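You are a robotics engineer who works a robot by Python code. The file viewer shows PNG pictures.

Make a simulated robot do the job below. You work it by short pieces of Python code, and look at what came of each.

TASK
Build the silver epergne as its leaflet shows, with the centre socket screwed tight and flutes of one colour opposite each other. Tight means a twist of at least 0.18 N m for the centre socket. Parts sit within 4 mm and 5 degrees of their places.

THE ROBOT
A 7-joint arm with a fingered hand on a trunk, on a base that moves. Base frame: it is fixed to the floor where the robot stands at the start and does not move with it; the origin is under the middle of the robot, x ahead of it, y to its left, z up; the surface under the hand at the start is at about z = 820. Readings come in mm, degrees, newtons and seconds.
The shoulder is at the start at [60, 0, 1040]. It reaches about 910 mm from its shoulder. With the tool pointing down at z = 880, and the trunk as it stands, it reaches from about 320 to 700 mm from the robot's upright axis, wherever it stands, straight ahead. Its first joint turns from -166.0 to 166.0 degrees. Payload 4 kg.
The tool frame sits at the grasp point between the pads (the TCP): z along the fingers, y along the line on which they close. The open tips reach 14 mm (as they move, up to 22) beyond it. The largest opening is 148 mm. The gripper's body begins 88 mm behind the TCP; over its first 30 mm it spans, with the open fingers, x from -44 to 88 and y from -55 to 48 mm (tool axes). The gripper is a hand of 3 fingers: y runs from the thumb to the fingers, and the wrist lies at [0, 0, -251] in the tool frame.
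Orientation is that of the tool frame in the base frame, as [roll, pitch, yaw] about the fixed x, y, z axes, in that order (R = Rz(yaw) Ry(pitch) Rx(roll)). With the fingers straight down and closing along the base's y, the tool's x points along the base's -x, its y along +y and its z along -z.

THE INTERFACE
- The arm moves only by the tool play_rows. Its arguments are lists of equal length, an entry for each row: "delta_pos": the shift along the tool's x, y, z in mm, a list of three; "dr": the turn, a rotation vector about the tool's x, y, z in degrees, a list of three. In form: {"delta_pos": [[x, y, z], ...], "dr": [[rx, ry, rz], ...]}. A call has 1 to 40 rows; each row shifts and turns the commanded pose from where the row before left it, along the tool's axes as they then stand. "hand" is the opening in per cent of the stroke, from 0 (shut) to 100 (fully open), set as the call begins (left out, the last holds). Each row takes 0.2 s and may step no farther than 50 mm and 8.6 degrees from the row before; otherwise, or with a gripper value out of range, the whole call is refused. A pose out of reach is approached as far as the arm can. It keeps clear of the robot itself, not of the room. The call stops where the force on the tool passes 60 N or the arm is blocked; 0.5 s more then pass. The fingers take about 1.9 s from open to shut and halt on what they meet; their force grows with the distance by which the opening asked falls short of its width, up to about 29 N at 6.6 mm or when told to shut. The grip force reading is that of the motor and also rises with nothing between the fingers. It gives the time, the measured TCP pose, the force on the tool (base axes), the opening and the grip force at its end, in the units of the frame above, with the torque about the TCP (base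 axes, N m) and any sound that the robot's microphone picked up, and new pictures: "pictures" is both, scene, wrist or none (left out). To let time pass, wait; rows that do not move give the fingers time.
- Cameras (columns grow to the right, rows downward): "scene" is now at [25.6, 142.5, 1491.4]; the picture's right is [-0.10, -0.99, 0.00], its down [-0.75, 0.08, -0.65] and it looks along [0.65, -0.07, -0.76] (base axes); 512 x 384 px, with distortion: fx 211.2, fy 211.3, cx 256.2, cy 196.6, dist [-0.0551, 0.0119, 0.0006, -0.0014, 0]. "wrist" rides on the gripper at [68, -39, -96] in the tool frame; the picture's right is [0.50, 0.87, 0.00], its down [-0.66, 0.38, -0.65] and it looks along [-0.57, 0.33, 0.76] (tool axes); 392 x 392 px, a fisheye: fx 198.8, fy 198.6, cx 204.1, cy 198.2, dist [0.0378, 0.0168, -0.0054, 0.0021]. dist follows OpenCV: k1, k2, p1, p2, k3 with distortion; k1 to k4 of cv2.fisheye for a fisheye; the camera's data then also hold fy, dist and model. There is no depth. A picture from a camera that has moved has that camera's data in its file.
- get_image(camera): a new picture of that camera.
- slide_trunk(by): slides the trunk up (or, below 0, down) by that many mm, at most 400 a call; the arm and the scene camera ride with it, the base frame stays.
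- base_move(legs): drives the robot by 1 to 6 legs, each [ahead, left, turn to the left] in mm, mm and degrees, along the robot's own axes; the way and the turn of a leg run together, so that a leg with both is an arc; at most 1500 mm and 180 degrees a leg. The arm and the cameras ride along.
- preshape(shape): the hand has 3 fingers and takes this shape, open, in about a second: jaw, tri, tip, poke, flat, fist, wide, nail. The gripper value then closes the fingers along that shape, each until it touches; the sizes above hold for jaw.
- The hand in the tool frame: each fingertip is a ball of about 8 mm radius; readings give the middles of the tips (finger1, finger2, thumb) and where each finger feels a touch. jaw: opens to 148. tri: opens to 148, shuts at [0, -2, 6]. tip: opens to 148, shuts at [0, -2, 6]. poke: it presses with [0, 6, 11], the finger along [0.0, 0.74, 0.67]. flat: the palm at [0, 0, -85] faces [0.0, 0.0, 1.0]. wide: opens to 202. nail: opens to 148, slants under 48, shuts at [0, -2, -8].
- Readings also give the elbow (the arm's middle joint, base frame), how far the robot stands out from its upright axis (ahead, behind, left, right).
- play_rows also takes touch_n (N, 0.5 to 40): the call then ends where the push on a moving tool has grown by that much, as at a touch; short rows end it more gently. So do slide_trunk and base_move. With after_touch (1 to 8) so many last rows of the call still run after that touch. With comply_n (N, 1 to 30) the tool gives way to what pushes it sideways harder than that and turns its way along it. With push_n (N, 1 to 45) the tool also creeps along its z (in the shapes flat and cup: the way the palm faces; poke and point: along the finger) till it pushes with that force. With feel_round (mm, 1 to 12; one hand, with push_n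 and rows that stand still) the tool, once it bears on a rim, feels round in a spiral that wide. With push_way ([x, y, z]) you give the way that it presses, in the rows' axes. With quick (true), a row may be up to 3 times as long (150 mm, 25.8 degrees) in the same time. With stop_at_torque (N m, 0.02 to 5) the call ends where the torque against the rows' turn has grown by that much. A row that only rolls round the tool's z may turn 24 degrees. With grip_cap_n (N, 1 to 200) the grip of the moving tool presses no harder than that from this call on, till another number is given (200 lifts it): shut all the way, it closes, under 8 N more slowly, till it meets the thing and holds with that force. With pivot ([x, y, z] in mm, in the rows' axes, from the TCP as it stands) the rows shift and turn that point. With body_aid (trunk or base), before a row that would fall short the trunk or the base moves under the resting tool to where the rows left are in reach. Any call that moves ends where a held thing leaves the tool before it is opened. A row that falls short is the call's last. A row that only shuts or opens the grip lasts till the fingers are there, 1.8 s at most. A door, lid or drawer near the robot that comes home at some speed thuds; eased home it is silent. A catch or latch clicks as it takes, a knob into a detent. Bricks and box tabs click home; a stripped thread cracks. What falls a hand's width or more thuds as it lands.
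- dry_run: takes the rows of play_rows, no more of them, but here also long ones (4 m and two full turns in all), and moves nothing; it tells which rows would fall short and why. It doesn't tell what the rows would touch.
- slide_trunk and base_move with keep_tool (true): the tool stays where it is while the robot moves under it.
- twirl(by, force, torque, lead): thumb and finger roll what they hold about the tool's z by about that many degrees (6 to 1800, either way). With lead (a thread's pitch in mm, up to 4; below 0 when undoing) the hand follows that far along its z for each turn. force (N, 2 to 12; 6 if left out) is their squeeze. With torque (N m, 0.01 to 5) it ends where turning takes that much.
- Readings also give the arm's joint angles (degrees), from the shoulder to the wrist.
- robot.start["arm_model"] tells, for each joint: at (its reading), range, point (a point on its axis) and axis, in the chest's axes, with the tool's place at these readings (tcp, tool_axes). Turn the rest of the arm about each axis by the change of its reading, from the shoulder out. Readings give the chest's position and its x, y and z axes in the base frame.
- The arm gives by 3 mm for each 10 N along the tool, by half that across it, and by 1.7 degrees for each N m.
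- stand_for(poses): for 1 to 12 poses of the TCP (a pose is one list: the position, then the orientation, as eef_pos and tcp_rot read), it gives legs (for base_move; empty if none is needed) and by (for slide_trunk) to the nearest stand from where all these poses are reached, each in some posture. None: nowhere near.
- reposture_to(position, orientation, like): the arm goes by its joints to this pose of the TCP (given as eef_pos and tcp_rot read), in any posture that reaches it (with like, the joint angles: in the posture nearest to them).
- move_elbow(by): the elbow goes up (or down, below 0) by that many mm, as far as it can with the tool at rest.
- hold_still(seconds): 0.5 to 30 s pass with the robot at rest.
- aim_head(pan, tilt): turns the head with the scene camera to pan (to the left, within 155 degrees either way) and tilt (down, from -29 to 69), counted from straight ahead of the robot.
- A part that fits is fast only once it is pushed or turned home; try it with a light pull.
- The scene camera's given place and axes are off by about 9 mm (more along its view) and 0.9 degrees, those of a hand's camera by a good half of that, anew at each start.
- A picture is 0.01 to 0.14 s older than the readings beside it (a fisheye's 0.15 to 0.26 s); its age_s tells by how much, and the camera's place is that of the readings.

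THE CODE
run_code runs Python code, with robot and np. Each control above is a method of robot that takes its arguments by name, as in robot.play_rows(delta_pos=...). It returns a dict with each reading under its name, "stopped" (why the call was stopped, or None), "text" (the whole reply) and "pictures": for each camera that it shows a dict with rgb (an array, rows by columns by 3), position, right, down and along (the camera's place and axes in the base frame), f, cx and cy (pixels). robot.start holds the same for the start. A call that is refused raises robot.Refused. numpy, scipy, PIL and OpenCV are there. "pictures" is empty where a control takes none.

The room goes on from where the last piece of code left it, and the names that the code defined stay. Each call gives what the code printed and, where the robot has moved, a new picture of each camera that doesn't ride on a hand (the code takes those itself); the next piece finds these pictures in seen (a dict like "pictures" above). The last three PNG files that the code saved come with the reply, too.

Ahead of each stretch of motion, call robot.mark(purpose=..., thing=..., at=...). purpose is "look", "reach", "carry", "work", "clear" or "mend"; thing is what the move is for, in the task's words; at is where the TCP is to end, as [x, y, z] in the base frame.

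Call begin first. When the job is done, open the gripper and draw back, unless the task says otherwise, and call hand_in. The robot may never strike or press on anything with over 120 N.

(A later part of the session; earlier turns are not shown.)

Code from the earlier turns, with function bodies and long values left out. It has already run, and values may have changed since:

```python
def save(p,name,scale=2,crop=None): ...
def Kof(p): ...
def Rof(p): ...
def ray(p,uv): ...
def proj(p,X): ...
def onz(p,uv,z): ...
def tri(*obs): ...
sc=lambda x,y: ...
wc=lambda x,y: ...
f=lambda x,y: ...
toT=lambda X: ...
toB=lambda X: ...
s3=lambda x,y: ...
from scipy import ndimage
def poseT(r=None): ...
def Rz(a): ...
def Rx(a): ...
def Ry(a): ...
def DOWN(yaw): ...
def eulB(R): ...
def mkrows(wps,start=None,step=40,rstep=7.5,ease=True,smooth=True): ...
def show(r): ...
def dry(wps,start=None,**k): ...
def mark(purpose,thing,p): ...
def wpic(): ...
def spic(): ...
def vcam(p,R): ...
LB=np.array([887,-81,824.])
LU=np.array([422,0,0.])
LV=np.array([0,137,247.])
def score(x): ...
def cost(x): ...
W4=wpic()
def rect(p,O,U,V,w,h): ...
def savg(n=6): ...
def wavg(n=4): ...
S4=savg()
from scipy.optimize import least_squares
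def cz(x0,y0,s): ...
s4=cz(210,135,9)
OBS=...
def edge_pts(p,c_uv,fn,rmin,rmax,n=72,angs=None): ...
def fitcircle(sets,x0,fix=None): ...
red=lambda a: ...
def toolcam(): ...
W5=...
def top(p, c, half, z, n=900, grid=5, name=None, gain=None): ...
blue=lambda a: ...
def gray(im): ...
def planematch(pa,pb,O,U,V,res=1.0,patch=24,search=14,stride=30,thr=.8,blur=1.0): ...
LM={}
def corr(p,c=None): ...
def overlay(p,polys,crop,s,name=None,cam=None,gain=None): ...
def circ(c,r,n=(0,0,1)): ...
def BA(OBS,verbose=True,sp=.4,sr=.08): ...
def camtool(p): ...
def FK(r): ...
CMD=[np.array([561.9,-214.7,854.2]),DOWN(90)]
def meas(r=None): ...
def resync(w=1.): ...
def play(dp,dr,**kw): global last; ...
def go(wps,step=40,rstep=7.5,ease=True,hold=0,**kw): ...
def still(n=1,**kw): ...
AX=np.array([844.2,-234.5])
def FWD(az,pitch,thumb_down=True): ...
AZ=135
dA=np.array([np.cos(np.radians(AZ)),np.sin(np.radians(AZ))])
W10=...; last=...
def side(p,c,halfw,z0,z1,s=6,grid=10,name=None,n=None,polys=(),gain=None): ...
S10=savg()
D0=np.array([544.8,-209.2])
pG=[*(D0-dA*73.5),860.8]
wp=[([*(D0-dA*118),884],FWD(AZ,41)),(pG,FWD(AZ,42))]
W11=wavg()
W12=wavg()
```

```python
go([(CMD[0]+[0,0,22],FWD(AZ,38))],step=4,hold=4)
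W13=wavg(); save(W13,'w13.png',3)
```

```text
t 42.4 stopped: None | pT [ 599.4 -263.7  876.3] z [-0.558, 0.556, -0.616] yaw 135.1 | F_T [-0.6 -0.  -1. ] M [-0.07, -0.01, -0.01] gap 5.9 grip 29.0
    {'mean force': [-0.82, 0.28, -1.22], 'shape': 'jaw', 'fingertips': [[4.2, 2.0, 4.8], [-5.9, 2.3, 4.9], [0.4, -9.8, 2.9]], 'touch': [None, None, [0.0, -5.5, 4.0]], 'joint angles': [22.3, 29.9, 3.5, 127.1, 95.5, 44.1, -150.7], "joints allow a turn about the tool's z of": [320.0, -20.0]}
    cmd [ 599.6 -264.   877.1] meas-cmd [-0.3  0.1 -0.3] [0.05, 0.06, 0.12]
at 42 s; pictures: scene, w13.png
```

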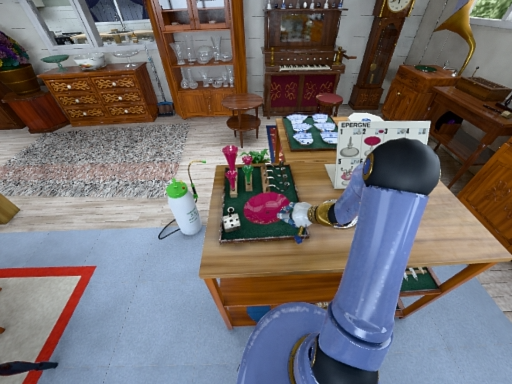

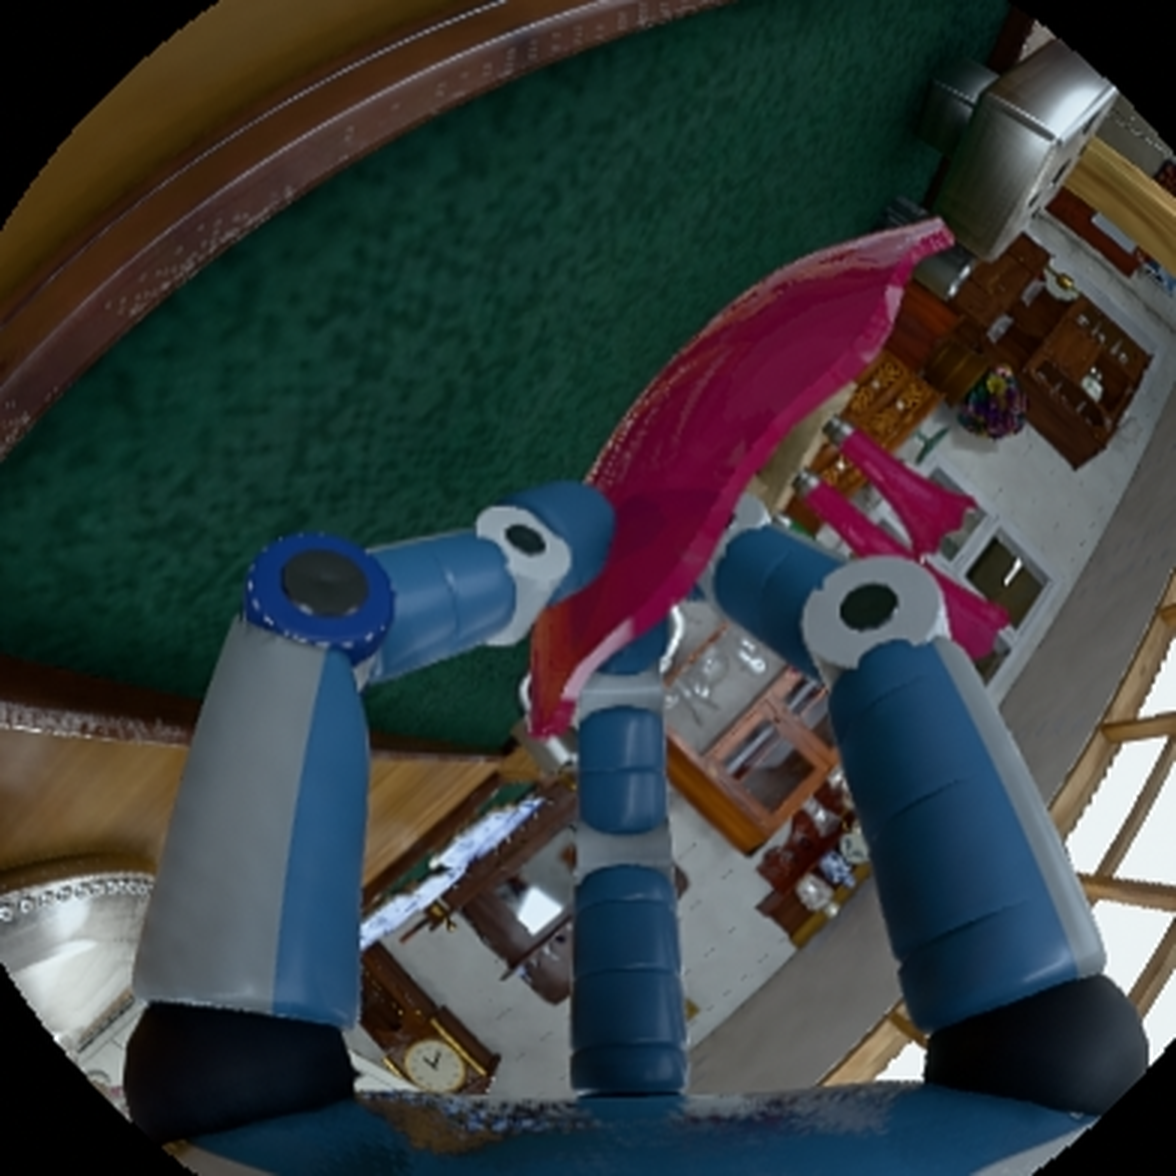

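```python
def redmask(p):
    a=p['rgb'].astype(float); return (a[...,0]-a[...,1])
def outline(p,pts,rad=4):
    # refine rough outline points to the half level of redness along the local normal
    im=ndimage.gaussian_filter(redmask(p),.5); gy,gx=np.gradient(ndimage.gaussian_filter(im,1.5)); out=[]
    for x,y in pts:
        n=np.array([ndimage.map_coordinates(g,[[y],[x]],order=1)[0] for g in (gx,gy)]); n/=np.linalg.norm(n)+1e-9
        t=np.arange(-rad,rad,.1); v=ndimage.map_coordinates(im,[y+t*n[1],x+t*n[0]],order=1); i=np.argmax(ndimage.gaussian_filter1d(v,4,order=1))
        out.append((x+t[i]*n[0],y+t[i]*n[1]))
    return np.array(out)
U10=outline(W10,[wc(*q) for q in [(850,216),(800,232),(750,256),(700,290),(660,331),(620,384),(592,435),(572,490),(562,550)]],2)
U11=outline(W11,[wc(*q) for q in [(900,245),(850,270),(790,296),(730,332),(680,375),(630,428),(590,482),(555,545),(530,610),(512,675)]],2)
U13=outline(W13,[wc(*q) for q in [(915,224),(870,234),(810,256),(760,284),(710,323),(660,376),(620,427),(592,472),(536,640),(532,690)]],2)
R13=outline(W13,[wc(*q) for q in [(930,255),(905,290),(890,335),(855,380),(810,410),(770,455),(740,500),(570,722)]],2)
def prof(k,n=40):
    r=np.linspace(20,96.5,n); s=np.clip((r-k[0])/(96.5-k[0]),0,1); return r,k[1]*s**k[2]
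def sildist(p,uv,c,ax,k):
    # signed distance (mm) of rays to the underside surface of revolution
    C=corr(p); o=toT(C['position']); d=toT(ray(C,uv)); t=np.linspace(40,330,600)
    X=o+d[:,None,:]*t[None,:,None]-c; h=X@ax; r=np.linalg.norm(X-h[...,None]*ax,axis=2)
    s=np.clip((r-k[0])/(96.5-k[0]),1e-6,1.); zs=k[1]*s**k[2]; sl=k[1]*k[2]*s**(k[2]-1)/(96.5-k[0])
    dd=np.maximum((zs-h)/np.sqrt(1+sl**2),r-96.5); return dd.min(1)
o=least_squares(lambda x:np.r_[sildist(W10,U10,np.array([*D0,x[3]]),np.array([0,0,1.]),x[:3]),sildist(W11,U11,np.array([*D0,x[3]]),np.array([0,0,1.]),x[:3]),(x[3]-830)/1,(x[0]-28)/5],[28,30,2,830],loss='soft_l1')
print(o.x,o.fun); KD=o.x[:3]
def dishpolys(c,ax):
    r,z=prof(KD,6); return [(circ(c+ax*zz,rr,ax),'white') for rr,zz in zip(r[1:-1],z[1:-1])]+[(circ(c+ax*34,96,ax),'cyan'),(circ(c,8.8,ax),'yellow'),(circ(c,28,ax),'yellow')]
def rimdist(p,uv,c,ax,r=96,h=34.):
    C=corr(p); Q=proj(C,toB(np.vstack([circ(c+ax*h,r,ax)]))); Q=np.array([np.interp(np.linspace(0,48,1500),np.arange(49),Q[:,i]) for i in (0,1)]).T
    return np.linalg.norm(uv[:,None]-Q[None],axis=2).min(1)*.6
def axof(a,b): v=np.array([a,b,1.]); return v/np.linalg.norm(v)
def fitdish(p,U,Rm,x0):
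    o=least_squares(lambda x:np.r_[sildist(p,U,x[:3],axof(*x[3:]),KD)/.5,rimdist(p,Rm,x[:3],axof(*x[3:]))/2],x0,loss='soft_l1',x_scale=[1,1,1,.01,.01],diff_step=None)
    ax=axof(*o.x[3:]); print('dish bottom centre',o.x[:3],'axis',np.round(ax,3).tolist(),'tilt',np.degrees(np.arccos(ax[2])).round(1),'res',o.fun); return o.x[:3],ax
c13,a13=fitdish(W13,U13,R13,[550,-214,836,-.15,.15])
overlay(W13,dishpolys(c13,a13),(150,50,350,270),6,'a.png')
save(savg(),'b.png',9,(215,170,365,270))
```

```text
[ 29.3  33.9   2.  829.7] [ 0.6  0.6  0.6  0.4  0.2  0.5  0.5  0.3  0.2  0.2 -0.6 -0.4 -0.2 -0.4 -0.3 -0.4 -0.3 -0.7 -0.5 -0.3  0.3]
dish bottom centre [ 550.  -219.6  839.9] axis [-0.134, 0.149, 0.98] tilt 11.6 res [-0.3  0.1 -0.2  0.4 -0.6  0.5  1.  -0.  -0.1 -0.3  0.1  0.1  0.2  0.3  0.7  0.2  0.5  0.5]
at 42 s; pictures: a.png, b.png
```

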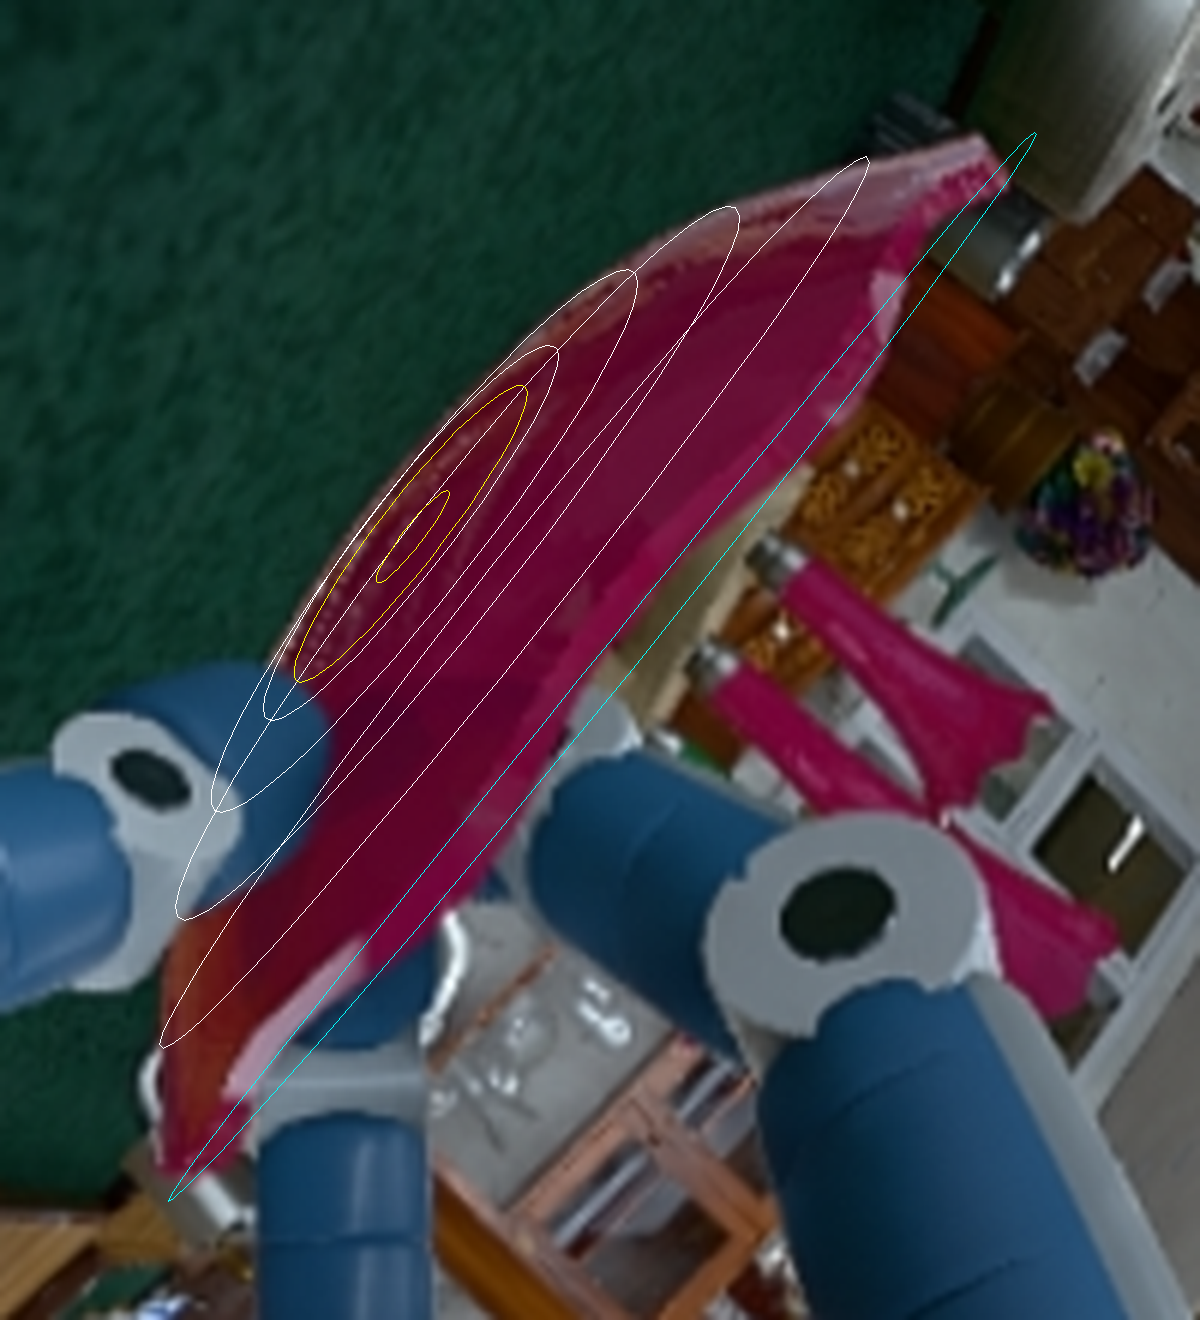

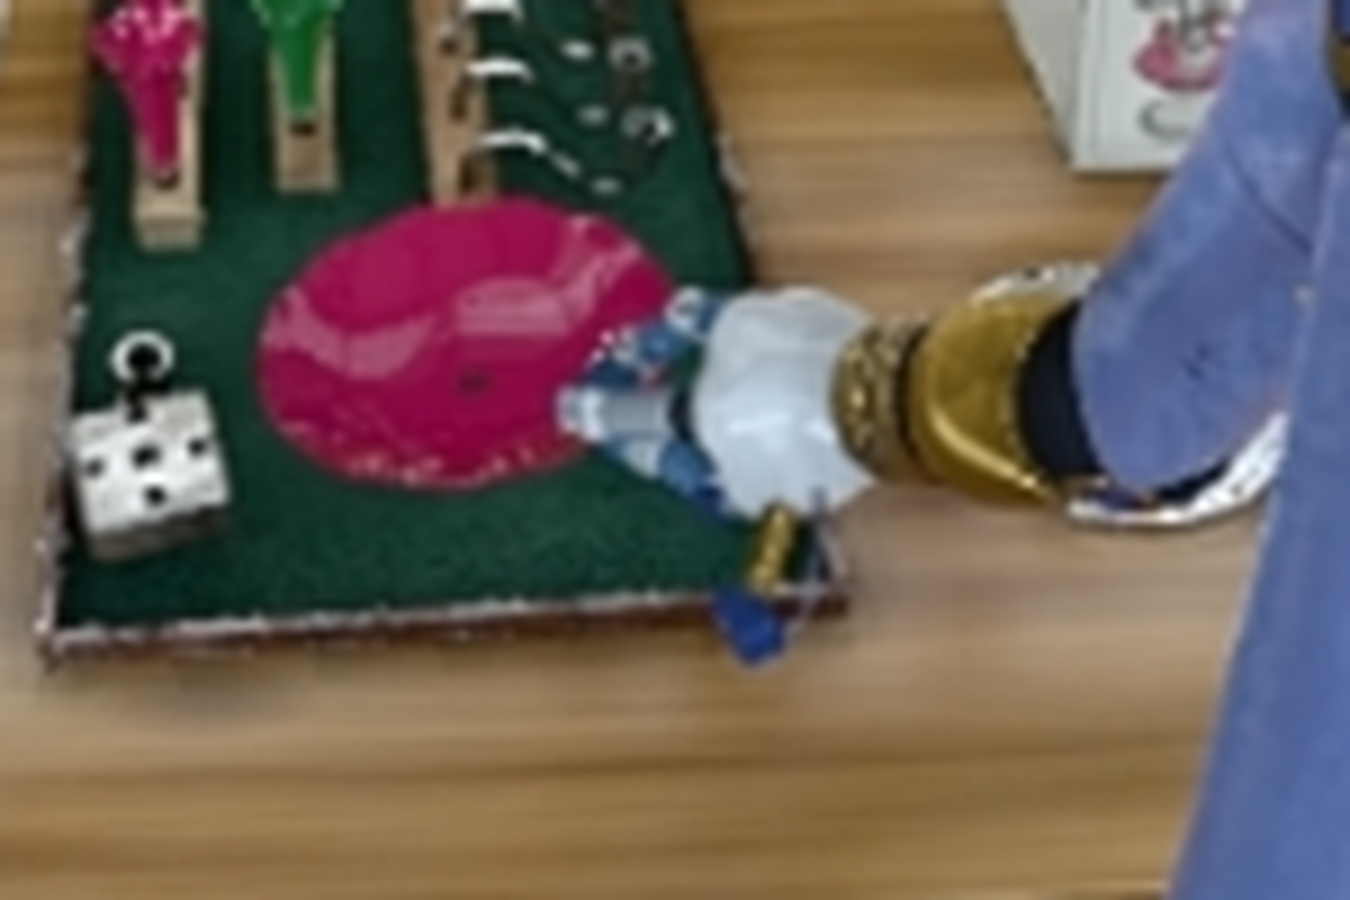

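```python
mark('carry','dish',[*(AX-dA*72),925])
go([(CMD[0]+[0,0,12],FWD(AZ,22))],step=4,rstep=3,hold=5)
W14=wavg(); save(W14,'w14.png',3)
```

```text
t 44.9 stopped: None | pT [ 599.5 -264.1  890.5] z [-0.657, 0.657, -0.37] yaw 134.7 | F_T [-0.5 -0.2 -2.3] M [-0.19, -0.14, -0.03] gap 6.5 grip 29.1
    {'mean force': [-0.06, 0.15, -2.67], 'shape': 'jaw', 'fingertips': [[3.2, 2.4, 5.5], [-6.7, 2.8, 5.2], [-0.2, -10.1, 2.6]], 'touch': [[20.7, 5.3, -13.4], [-23.0, 5.2, -11.6], [-0.1, -6.1, 5.0]], 'joint angles': [29.0, 37.1, 5.0, 129.2, 103.9, 61.3, -166.4], "joints allow a turn about the tool's z of": [340.0, -10.0]}
    cmd [ 599.6 -264.   889.1] meas-cmd [-0.2 -0.6  0.8] [0.15, 0.22, -0.01]
at 45 s; pictures: scene, w14.png
```

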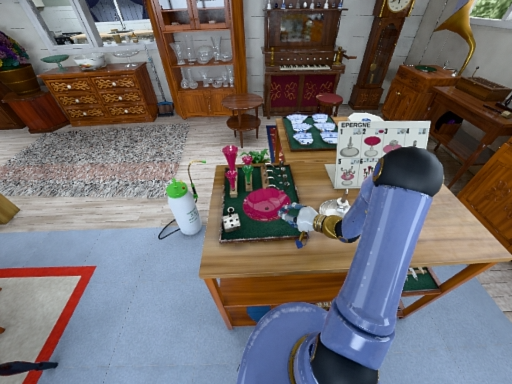

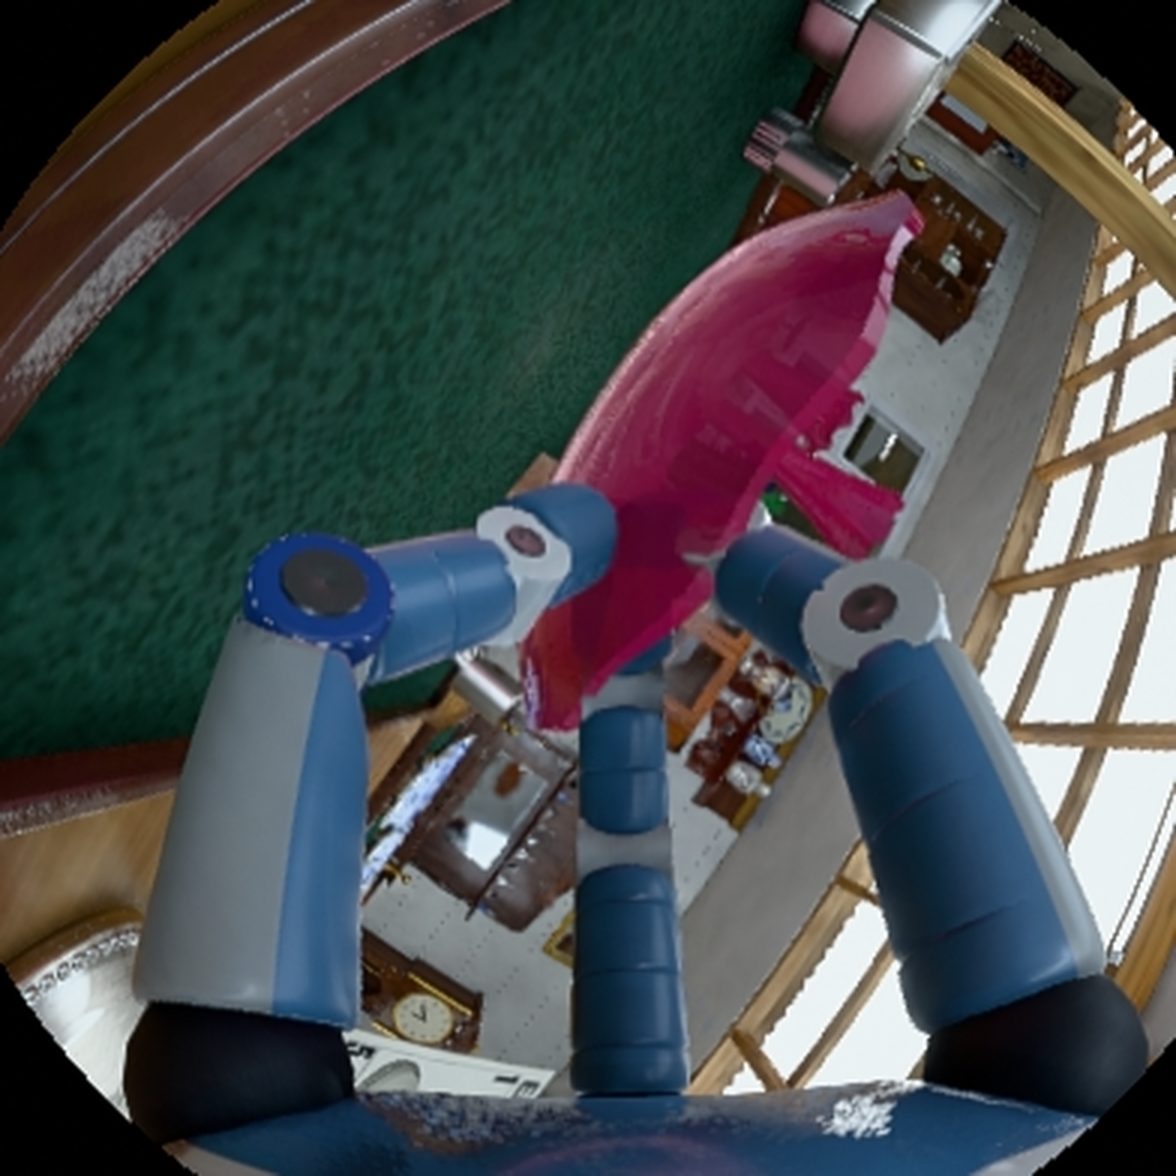

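```python
U14=outline(W14,[wc(*q) for q in [(885,196),(840,207),(790,221),(740,247),(690,288),(650,330),(610,385),(580,432),(560,470),(528,640),(522,670),(527,705)]],2)
# outermost rim ends in each view
E={id(W10):[wc(891,237),wc(559,585)],id(W11):[wc(988,272),wc(503,722)],id(W13):[wc(951,231),wc(533,731)],id(W14):[wc(917,207),wc(531,727)]}
RR=[96.]
def sildist(p,uv,c,ax,k):
    C=corr(p); o=toT(C['position']); d=toT(ray(C,uv)).reshape(-1,3); t=np.linspace(40,340,900)
    X=o+d[:,None,:]*t[None,:,None]-c; h=X@ax; r=np.linalg.norm(X-h[...,None]*ax,axis=2)
    s=np.clip((r-k[0])/(96.5-k[0]),1e-6,1.2); zs=k[1]*s**k[2]; sl=k[1]*k[2]*s**(k[2]-1)/(96.5-k[0])
    return ((zs-h)/np.sqrt(1+sl**2)).min(1)
def axdist(p,uv,c,ax):
    C=corr(p); o=toT(C['position']); d=toT(ray(C,uv)).reshape(-1,3); n=np.cross(d,ax); n/=np.linalg.norm(n,axis=1)[:,None]
    dist=np.abs(n@(c-o)); hh=[]
    for di in d:
        t=np.linalg.lstsq(np.c_[di,-ax],c-o,rcond=None)[0]; hh.append(t[1])
    return dist,np.array(hh)
Z=np.array([0,0,1.])
for p in (W10,W11): print(axdist(p,E[id(p)],np.array([*D0,830]),Z))
def fitdish(p,U,En,x0,extra=()):
    def fun(x):
        ax=axof(*x[3:]); d,h=axdist(p,En,x[:3],ax)
        o=[sildist(p,U,x[:3],ax,KD)/.4,(d-RR[0])/.7,(h-RR[1])/2.]
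        for q,uv,hh in extra: o.append((proj(corr(q),toB(x[:3]+ax*hh))-uv)/.4)
        return np.concatenate(o)
    o=least_squares(fun,x0,loss='soft_l1',x_scale=[1,1,1,.01,.01],diff_step=None)
    ax=axof(*o.x[3:]); print('dish bottom centre',o.x[:3],'axis',np.round(ax,3).tolist(),'tilt',np.degrees(np.arccos(ax[2])).round(1),'res',o.fun); return o.x[:3],ax
S14=savg(); save(S14,'b.png',12,(230,175,330,245))
RR=[96.,31.]
c13,a13=fitdish(W13,U13,E[id(W13)],[550,-214,836,-.15,.15])
c14,a14=fitdish(W14,U14,E[id(W14)],[548,-214,870,-.05,.05])
overlay(W14,dishpolys(c14,a14),(150,50,350,270),6,'a.png')
```

```text
(array([92.4, 93.8]), array([40.3, 26.7]))
(array([91.5, 95.1]), array([39.3, 30.5]))
dish bottom centre [ 545.5 -207.7  840.7] axis [-0.087, 0.025, 0.996] tilt 5.2 res [-0.5  0.7  0.9  1.4 -1.  -0.7 -0.  -0.6  1.1  0.1 -0.7 -0.5  3.5  1.2]
dish bottom centre [ 546.  -208.4  859. ] axis [-0.041, -0.008, 0.999] tilt 2.4 res [ 0.  -0.4  1.1  1.4 -0.3  0.  -0.3  0.2 -2.  -3.4  2.1  1.3 -0.8 -0.7  4.2  1.1]
at 45 s; pictures: b.png, a.png
```

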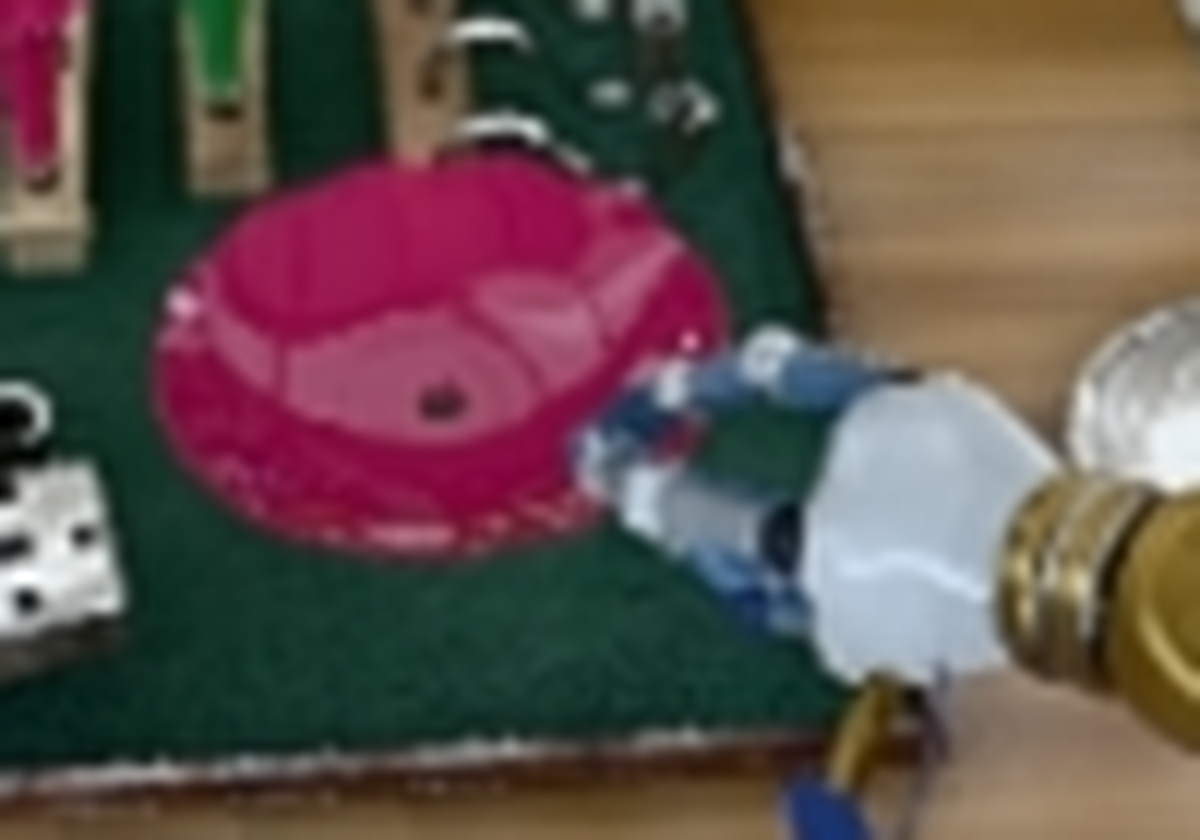

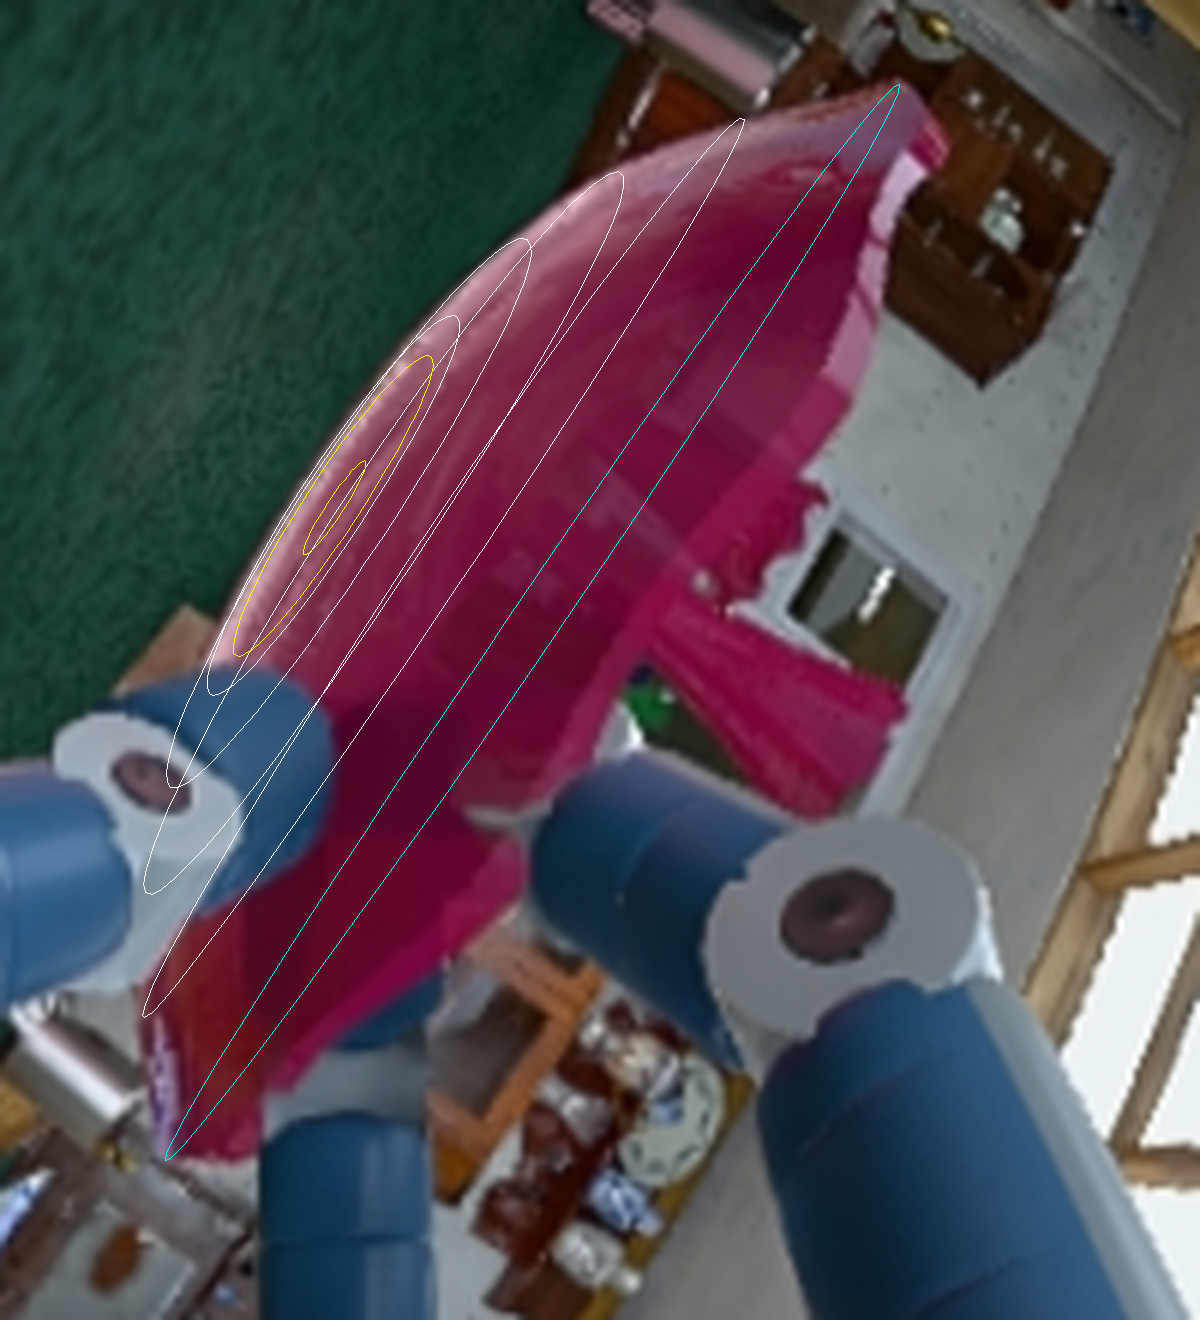

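```python
s14=cz(230,175,12); s10=cz(215,170,9)
RW14=outline(W14,[wc(*q) for q in [(898,262),(890,300),(875,350),(850,385),(800,440),(778,465),(750,520),(690,615),(660,640),(625,668),(600,692)]],2)
def circdist(p,uv,c,ax,r,h):
    C=corr(p); o=toT(C['position']); d=toT(ray(C,uv)).reshape(-1,3); Q=circ(c+ax*h,r,ax); Q=np.array([np.interp(np.linspace(0,48,1200),np.arange(49),Q[:,i]) for i in range(3)]).T
    return Q,o,d
def nearrim(p,uv,c,ax,r=95.,h=37.5):
    C=corr(p); o=toT(C['position'])-c; d=toT(ray(C,uv)); oh=o@ax; dh=d@ax; op=o-oh*ax; dp=d-dh[:,None]*ax
    a=(dp*dp).sum(1); b=dp@op; t=(-b-np.sqrt(np.maximum(b*b-a*(op@op-r*r),0)))/a
    return oh+t*dh-h
def planerim(p,uv,c,ax,r,h):
    C=corr(p); o=toT(C['position'])-c; d=toT(ray(C,uv)); t=(h-o@ax)/(d@ax); X=o+d*t[:,None]-h*ax
    return np.linalg.norm(X,axis=1)-r
e10=edge_pts(S10,s10(467,355),red,14,27)
c0=np.array([*D0,830.]); o=least_squares(lambda x:planerim(S10,e10,c0+[x[0],x[1],0],Z,x[2],35),[0,0,96],loss='cauchy'); print('scene rest',o.x, toT(onz(corr(S10),s10(464,383),837.5))-c0)
SOFF=np.array([*o.x[:2],0]); RS=o.x[2]
e14=edge_pts(S14,s14(440,355),red,13,28,angs=np.r_[62:352:5])
def fitdish2(p,U,Rw,s,es,hole,x0):
    def fun(x):
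        ax=axof(*x[3:]); c=x[:3]; o=[sildist(p,U,c,ax,KD)/.6,nearrim(p,Rw,c,ax)/2.5]
        if s is not None: o+=[planerim(s,es,c+SOFF,ax,RS,35)/3,(proj(corr(s),toB(c+SOFF+ax*7.5))-hole)/.3]
        return np.concatenate(o)
    o=least_squares(fun,x0,loss='soft_l1',x_scale=[1,1,1,.01,.01])
    ax=axof(*o.x[3:]); print('dish bottom centre',o.x[:3],'axis',np.round(ax,3).tolist(),'tilt',np.degrees(np.arccos(ax[2])).round(1),'res',o.fun[:len(U)+len(Rw)],o.fun[-2:]); return o.x[:3],ax
c14,a14=fitdish2(W14,U14,RW14,None,None,None,[548,-214,860,-.08,.08])
c14,a14=fitdish2(W14,U14,RW14,S14,e14,s14(441,403),[548,-214,860,-.08,.08])
overlay(W14,dishpolys(c14,a14),(150,50,350,270),5,'a.png')
```

```text
scene rest [-0.3 -0.  96.1] [ 0.  -1.2  7.5]
dish bottom centre [ 547.6 -212.8  858.6] axis [-0.053, 0.031, 0.998] tilt 3.5 res [-0.2 -0.6  0.3  0.5 -0.3  0.3  0.3  0.5 -1.3 -3.   0.7  0.3 -0.7  0.1  0.9  0.7 -0.3 -0.2  0.1  0.8  0.2 -0.5 -0.7] [-0.5 -0.7]
dish bottom centre [ 546.7 -210.6  856.3] axis [-0.071, 0.069, 0.995] tilt 5.7 res [ 1.4  0.3  0.6  0.1 -1.2 -0.3 -0.1  0.  -2.1 -2.9  1.4  1.4 -0.9 -0.1  0.7  0.4 -0.7 -0.7 -0.3  0.4 -0.1 -0.8 -0.8] [ 0.6 -0.8]
at 45 s; pictures: a.png
```

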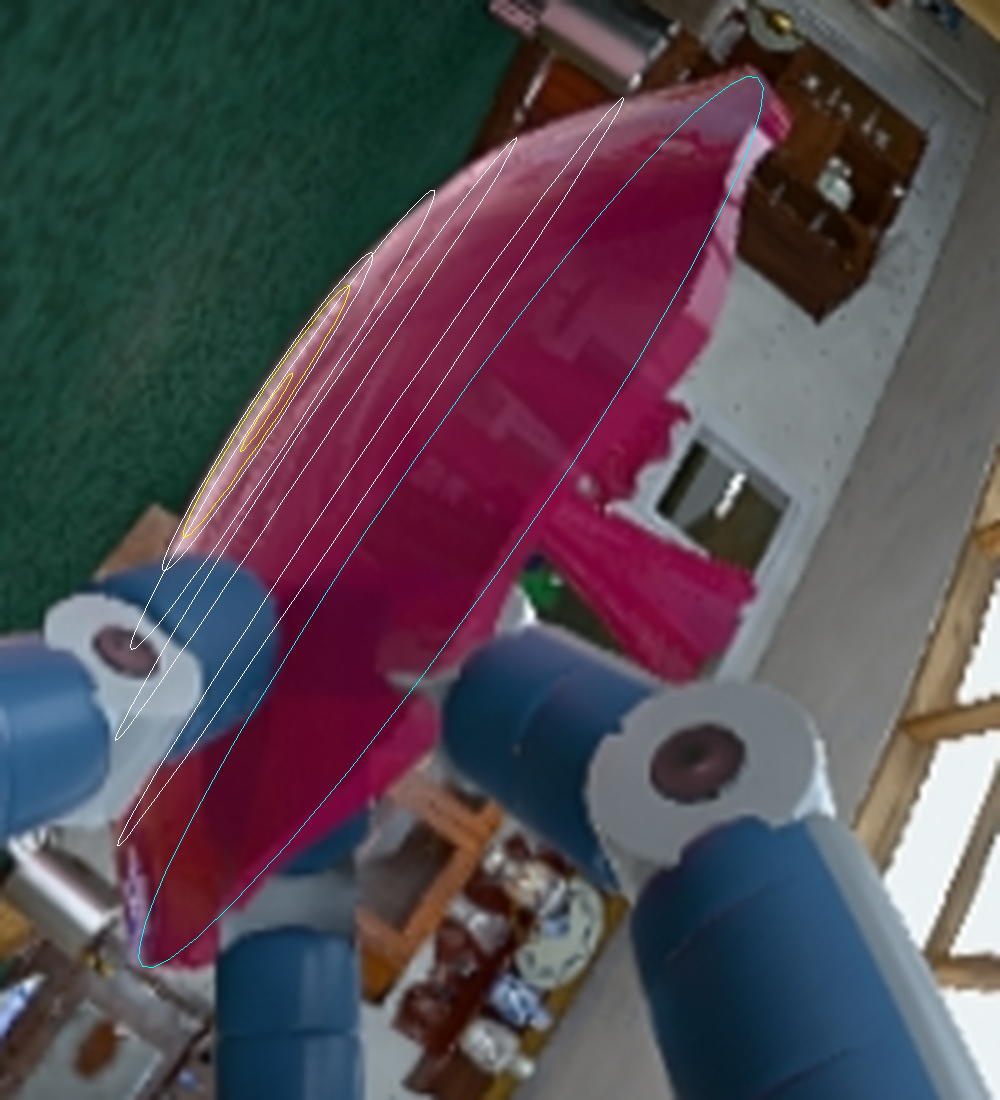

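```python
def dirv(az): return np.array([np.cos(np.radians(az)),np.sin(np.radians(az))])
hT=CMD[1].T@(np.array([546.9,-211,857.])-CMD[0]-[0,0,.4]); print(hT)
RD=FWD(120,17); pD=np.array([*AX,986])-RD@hT
wp=[([612,-270,955],FWD(134,19)),([680,-282,1008],FWD(130,17)),([780,-293,1016],FWD(125,17)),(pD,RD)]
d=dry(wp+[(pD-[0,0,88],RD)],start=CMD)
if 'every row' in d['text']:
    go(wp,step=22,hold=3); print(last['elbow'])
    W15=wavg(); S15=savg(); save(W15,'w15.png',3); save(S15,'s15.png',10,(300,150,400,240))
```

```text
[-0.2 -2.1 81.4]
13 rows: every row is in reach
fingertips at the last pose, as now bent (base frame): [[926.0, -12.0, 924.0], [932.0, -5.0, 924.0], [933.0, -14.0, 913.0]]
t 49.2 stopped: None | pT [ 881.5 -300.4 1010.8] z [-0.482, 0.827, -0.289] yaw 120.2 | F_T [ 0.2 -0.4 -2.7] M [-0.23, -0.12, 0.01] gap 5.4 grip 28.6
    {'mean force': [0.17, 0.27, -2.51], 'shape': 'jaw', 'fingertips': [[2.7, 3.4, 4.5], [-6.0, 2.6, 5.0], [-0.2, -10.6, 3.9]], 'touch': [[19.1, 5.0, -12.3], [-23.5, 3.7, -12.2], [0.6, -6.1, 4.6]], 'joint angles': [51.4, 32.4, -8.9, 107.3, 82.7, 80.3, -138.6], "joints allow a turn about the tool's z of": [310.0, -30.0]}
    cmd [ 882.6 -301.5 1011.8] meas-cmd [-0.8  0.7 -0.6] [0.15, 0.09, 0.24]
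[939.5, -343.9, 1300.8]
at 49 s; pictures: scene, w15.png, s15.png
```

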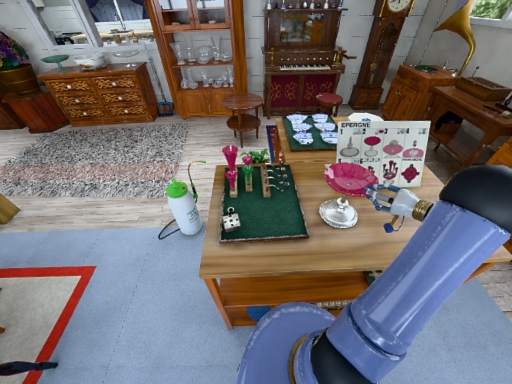

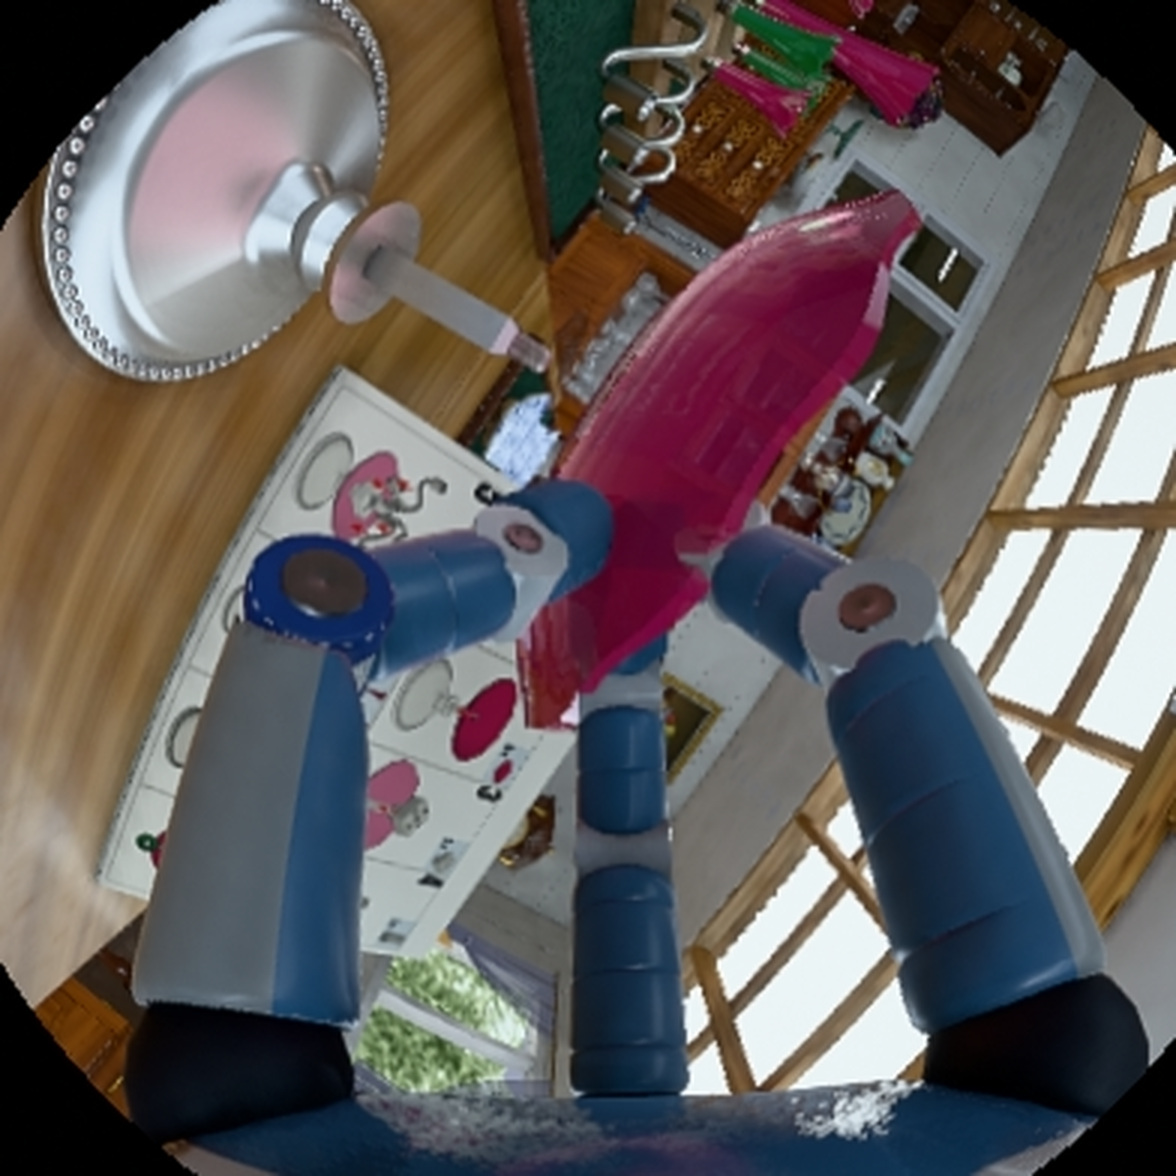

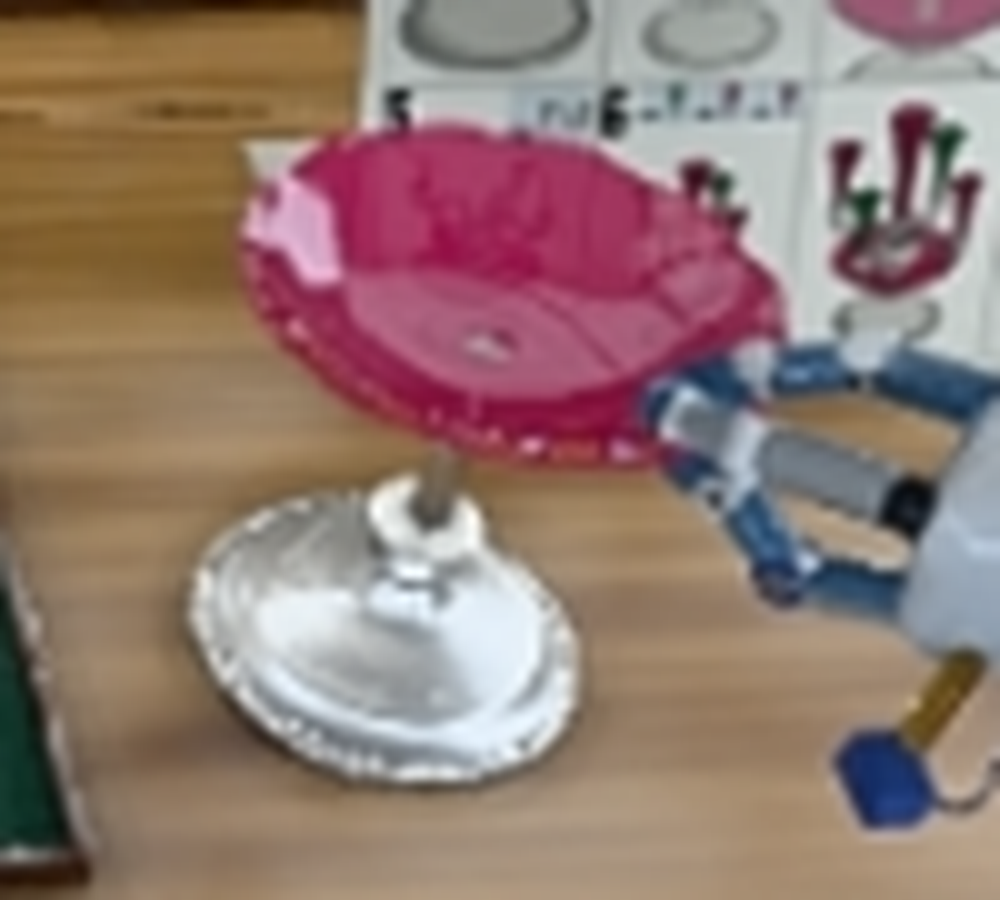

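```python
s15=cz(300,150,10)
U15=outline(W15,[wc(*q) for q in [(880,193),(840,203),(790,219),(740,245),(690,286),(650,328),(610,383),(580,430),(561,465),(520,640),(521,670),(526,705)]],2)
RW15=outline(W15,[wc(*q) for q in [(897,258),(888,300),(873,350),(850,382),(800,438),(778,463),(748,520),(690,613),(660,638),(625,667),(600,690)]],2)
e15=edge_pts(S15,s15(512,296),lambda a:a[...,0]-a[...,1]+.5*(a[...,2]-a[...,1]),12,31,angs=np.r_[55:300:5,330:360:5])
c15,a15=fitdish2(W15,U15,RW15,None,None,None,[844,-234,986,0,0])
c15,a15=fitdish2(W15,U15,RW15,S15,e15,s15(488,343),[844,-234,986,0,0])
side(W15,AX,60,880,1030,s=8,grid=5,name='a.png',polys=dishpolys(c15,a15)+[(np.array([[*AX,890],[*AX,1000]]),'lime'),(np.array([c15-a15*30,c15+a15*30]),'red')])
# stem in the scene camera at the same calibration
for z in (966,969,972): print(toT(onz(corr(S4),s4(1234,486),z)))
print('hole by scene',toT(onz(corr(S15),s15(488,343),c15[2]+7.5)), 'collar by scene',toT(onz(corr(S15),s15(426,516),900)))
```

```text
dish bottom centre [ 844.7 -236.4  986.9] axis [-0.002, -0.03, 1.0] tilt 1.7 res [-0.3 -0.   0.1  0.7  0.2  0.6 -2.5 -2.3  0.5 -0.1  0.6 -0.2 -0.9  0.1  0.8  0.5 -0.3 -0.6 -0.1  0.6  0.1 -0.6 -0.8] [-0.6 -0.8]
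dish bottom centre [ 846.3 -231.2  984. ] axis [-0.025, 0.022, 0.999] tilt 1.9 res [ 0.9  2.4  1.4  0.8 -0.9 -0.4 -3.3 -3.  -0.2 -0.2  1.1  1.  -0.4  0.3  0.9  0.5 -0.6 -1.  -0.5  0.2 -0.4 -1.  -1.3] [ 1.5 -0.5]
[ 846.  -230.6  966. ]
[ 843.9 -233.7  969. ]
[ 841.9 -236.7  972. ]
hole by scene [ 843.8 -231.7  991.5] collar by scene [ 845.5 -232.7  900. ]
at 49 s; pictures: a.png
```

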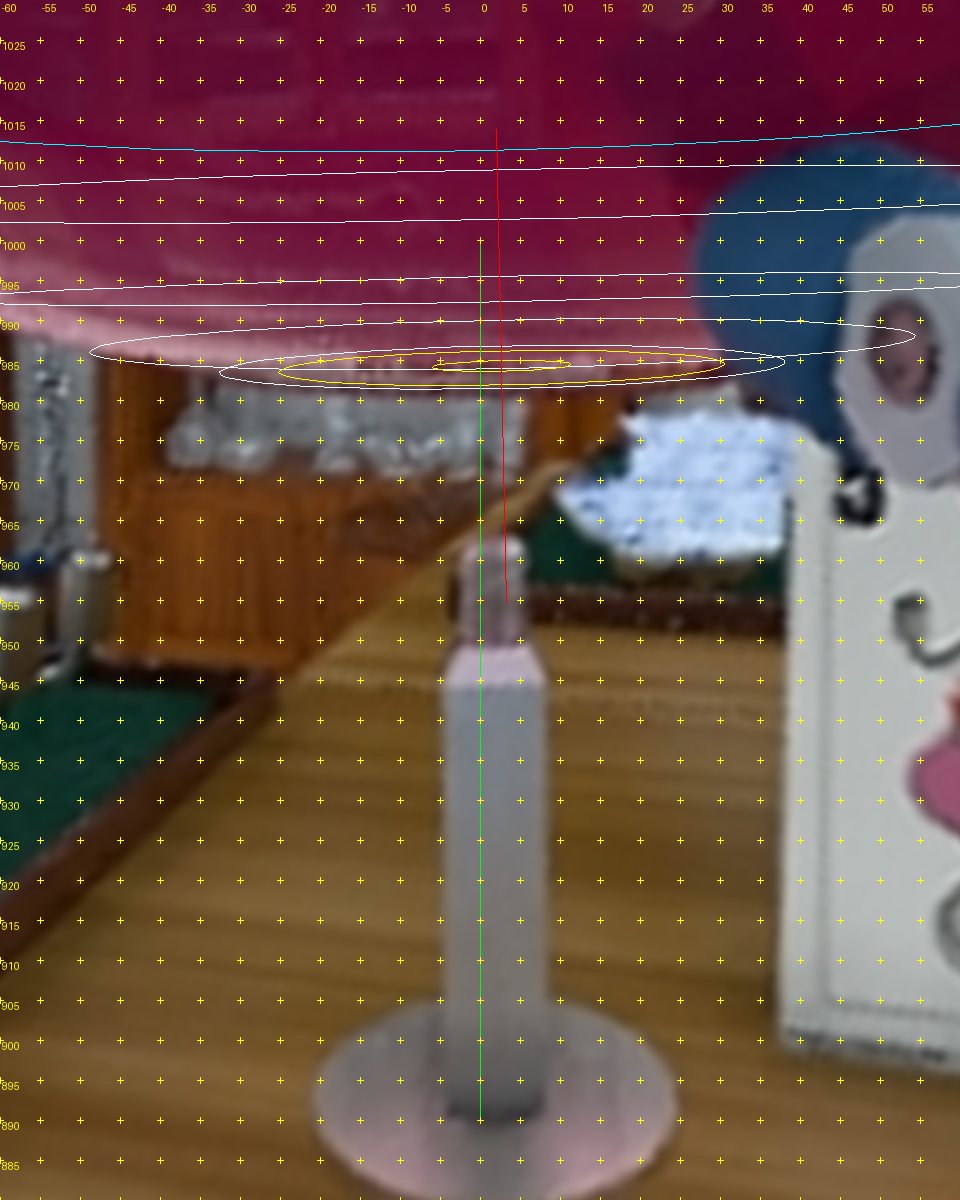

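```python
def sidept(p,c,a,z,n=None):
    C=corr(p); cp=toT(C['position']); n=np.array(c[:2])-cp[:2] if n is None else np.array(n,float); n=n/np.linalg.norm(n); rt=np.array([n[1],-n[0],0])
    return proj(C,toB(np.array([c[0],c[1],z])+rt*a))
OBS['stemtip'].append((W15,sidept(W15,AX,1.6,962.3)))
colpts=np.array([sidept(W15,AX,a,z) for a,z in [(-20.9,893),(-17,899.5),(-10,903.8),(14,903.3),(21,899),(24.7,892.5),(21,885.5),(14,881.5),(-10,881.5),(-17,886)]])
x,er=fitcircle([(W15,colpts)],[846,-234,895,22],fix={3:22}); print('collar W15',x,er)
OBS['collar'].append((W15,proj(corr(W15),toB(x[:3]))))
for nm,pa,pb,bl in (('4_15',W4,W15,2),('5_15',W5,W15,1.5)):
    o=planematch(pa,pb,LB+LV,LU,-LV,stride=35,patch=22,search=16,blur=bl,thr=.88)
    o=[q for q in o if not (70<q[0][1][1][0]<400 and q[0][1][1][1]>170-0) or (128<q[0][1][1][0]<160 and q[0][1][1][1]>240) ]
    print(nm,len(o),np.array([q[1:] for q in o]).T)
    for i,q in enumerate(o): LM[f'L{nm}_{i}']=q[0]
save(W15,'a.png',8,(170,0,330,100)); save(W15,'b.png',8,(70,100,200,200)); save(W11,'c.png',8,(300,10,392,130))
```

```text
collar W15 [ 846.3 -235.7  895.    22. ] 0.17484940727596765
4_15 9 [[ 6.9  9.3 10.8  5.9  6.5  8.5  9.7  7.1 -0.7]
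 [-0.8 -2.2 -2.7 -0.6 -0.6 -1.7 -2.  -2.1  2.2]]
5_15 4 [[-1.  -0.8 -1.4  1.1]
 [-1.2 -0.6 -1.6  1.1]]
at 49 s; pictures: a.png, b.png, c.png
```

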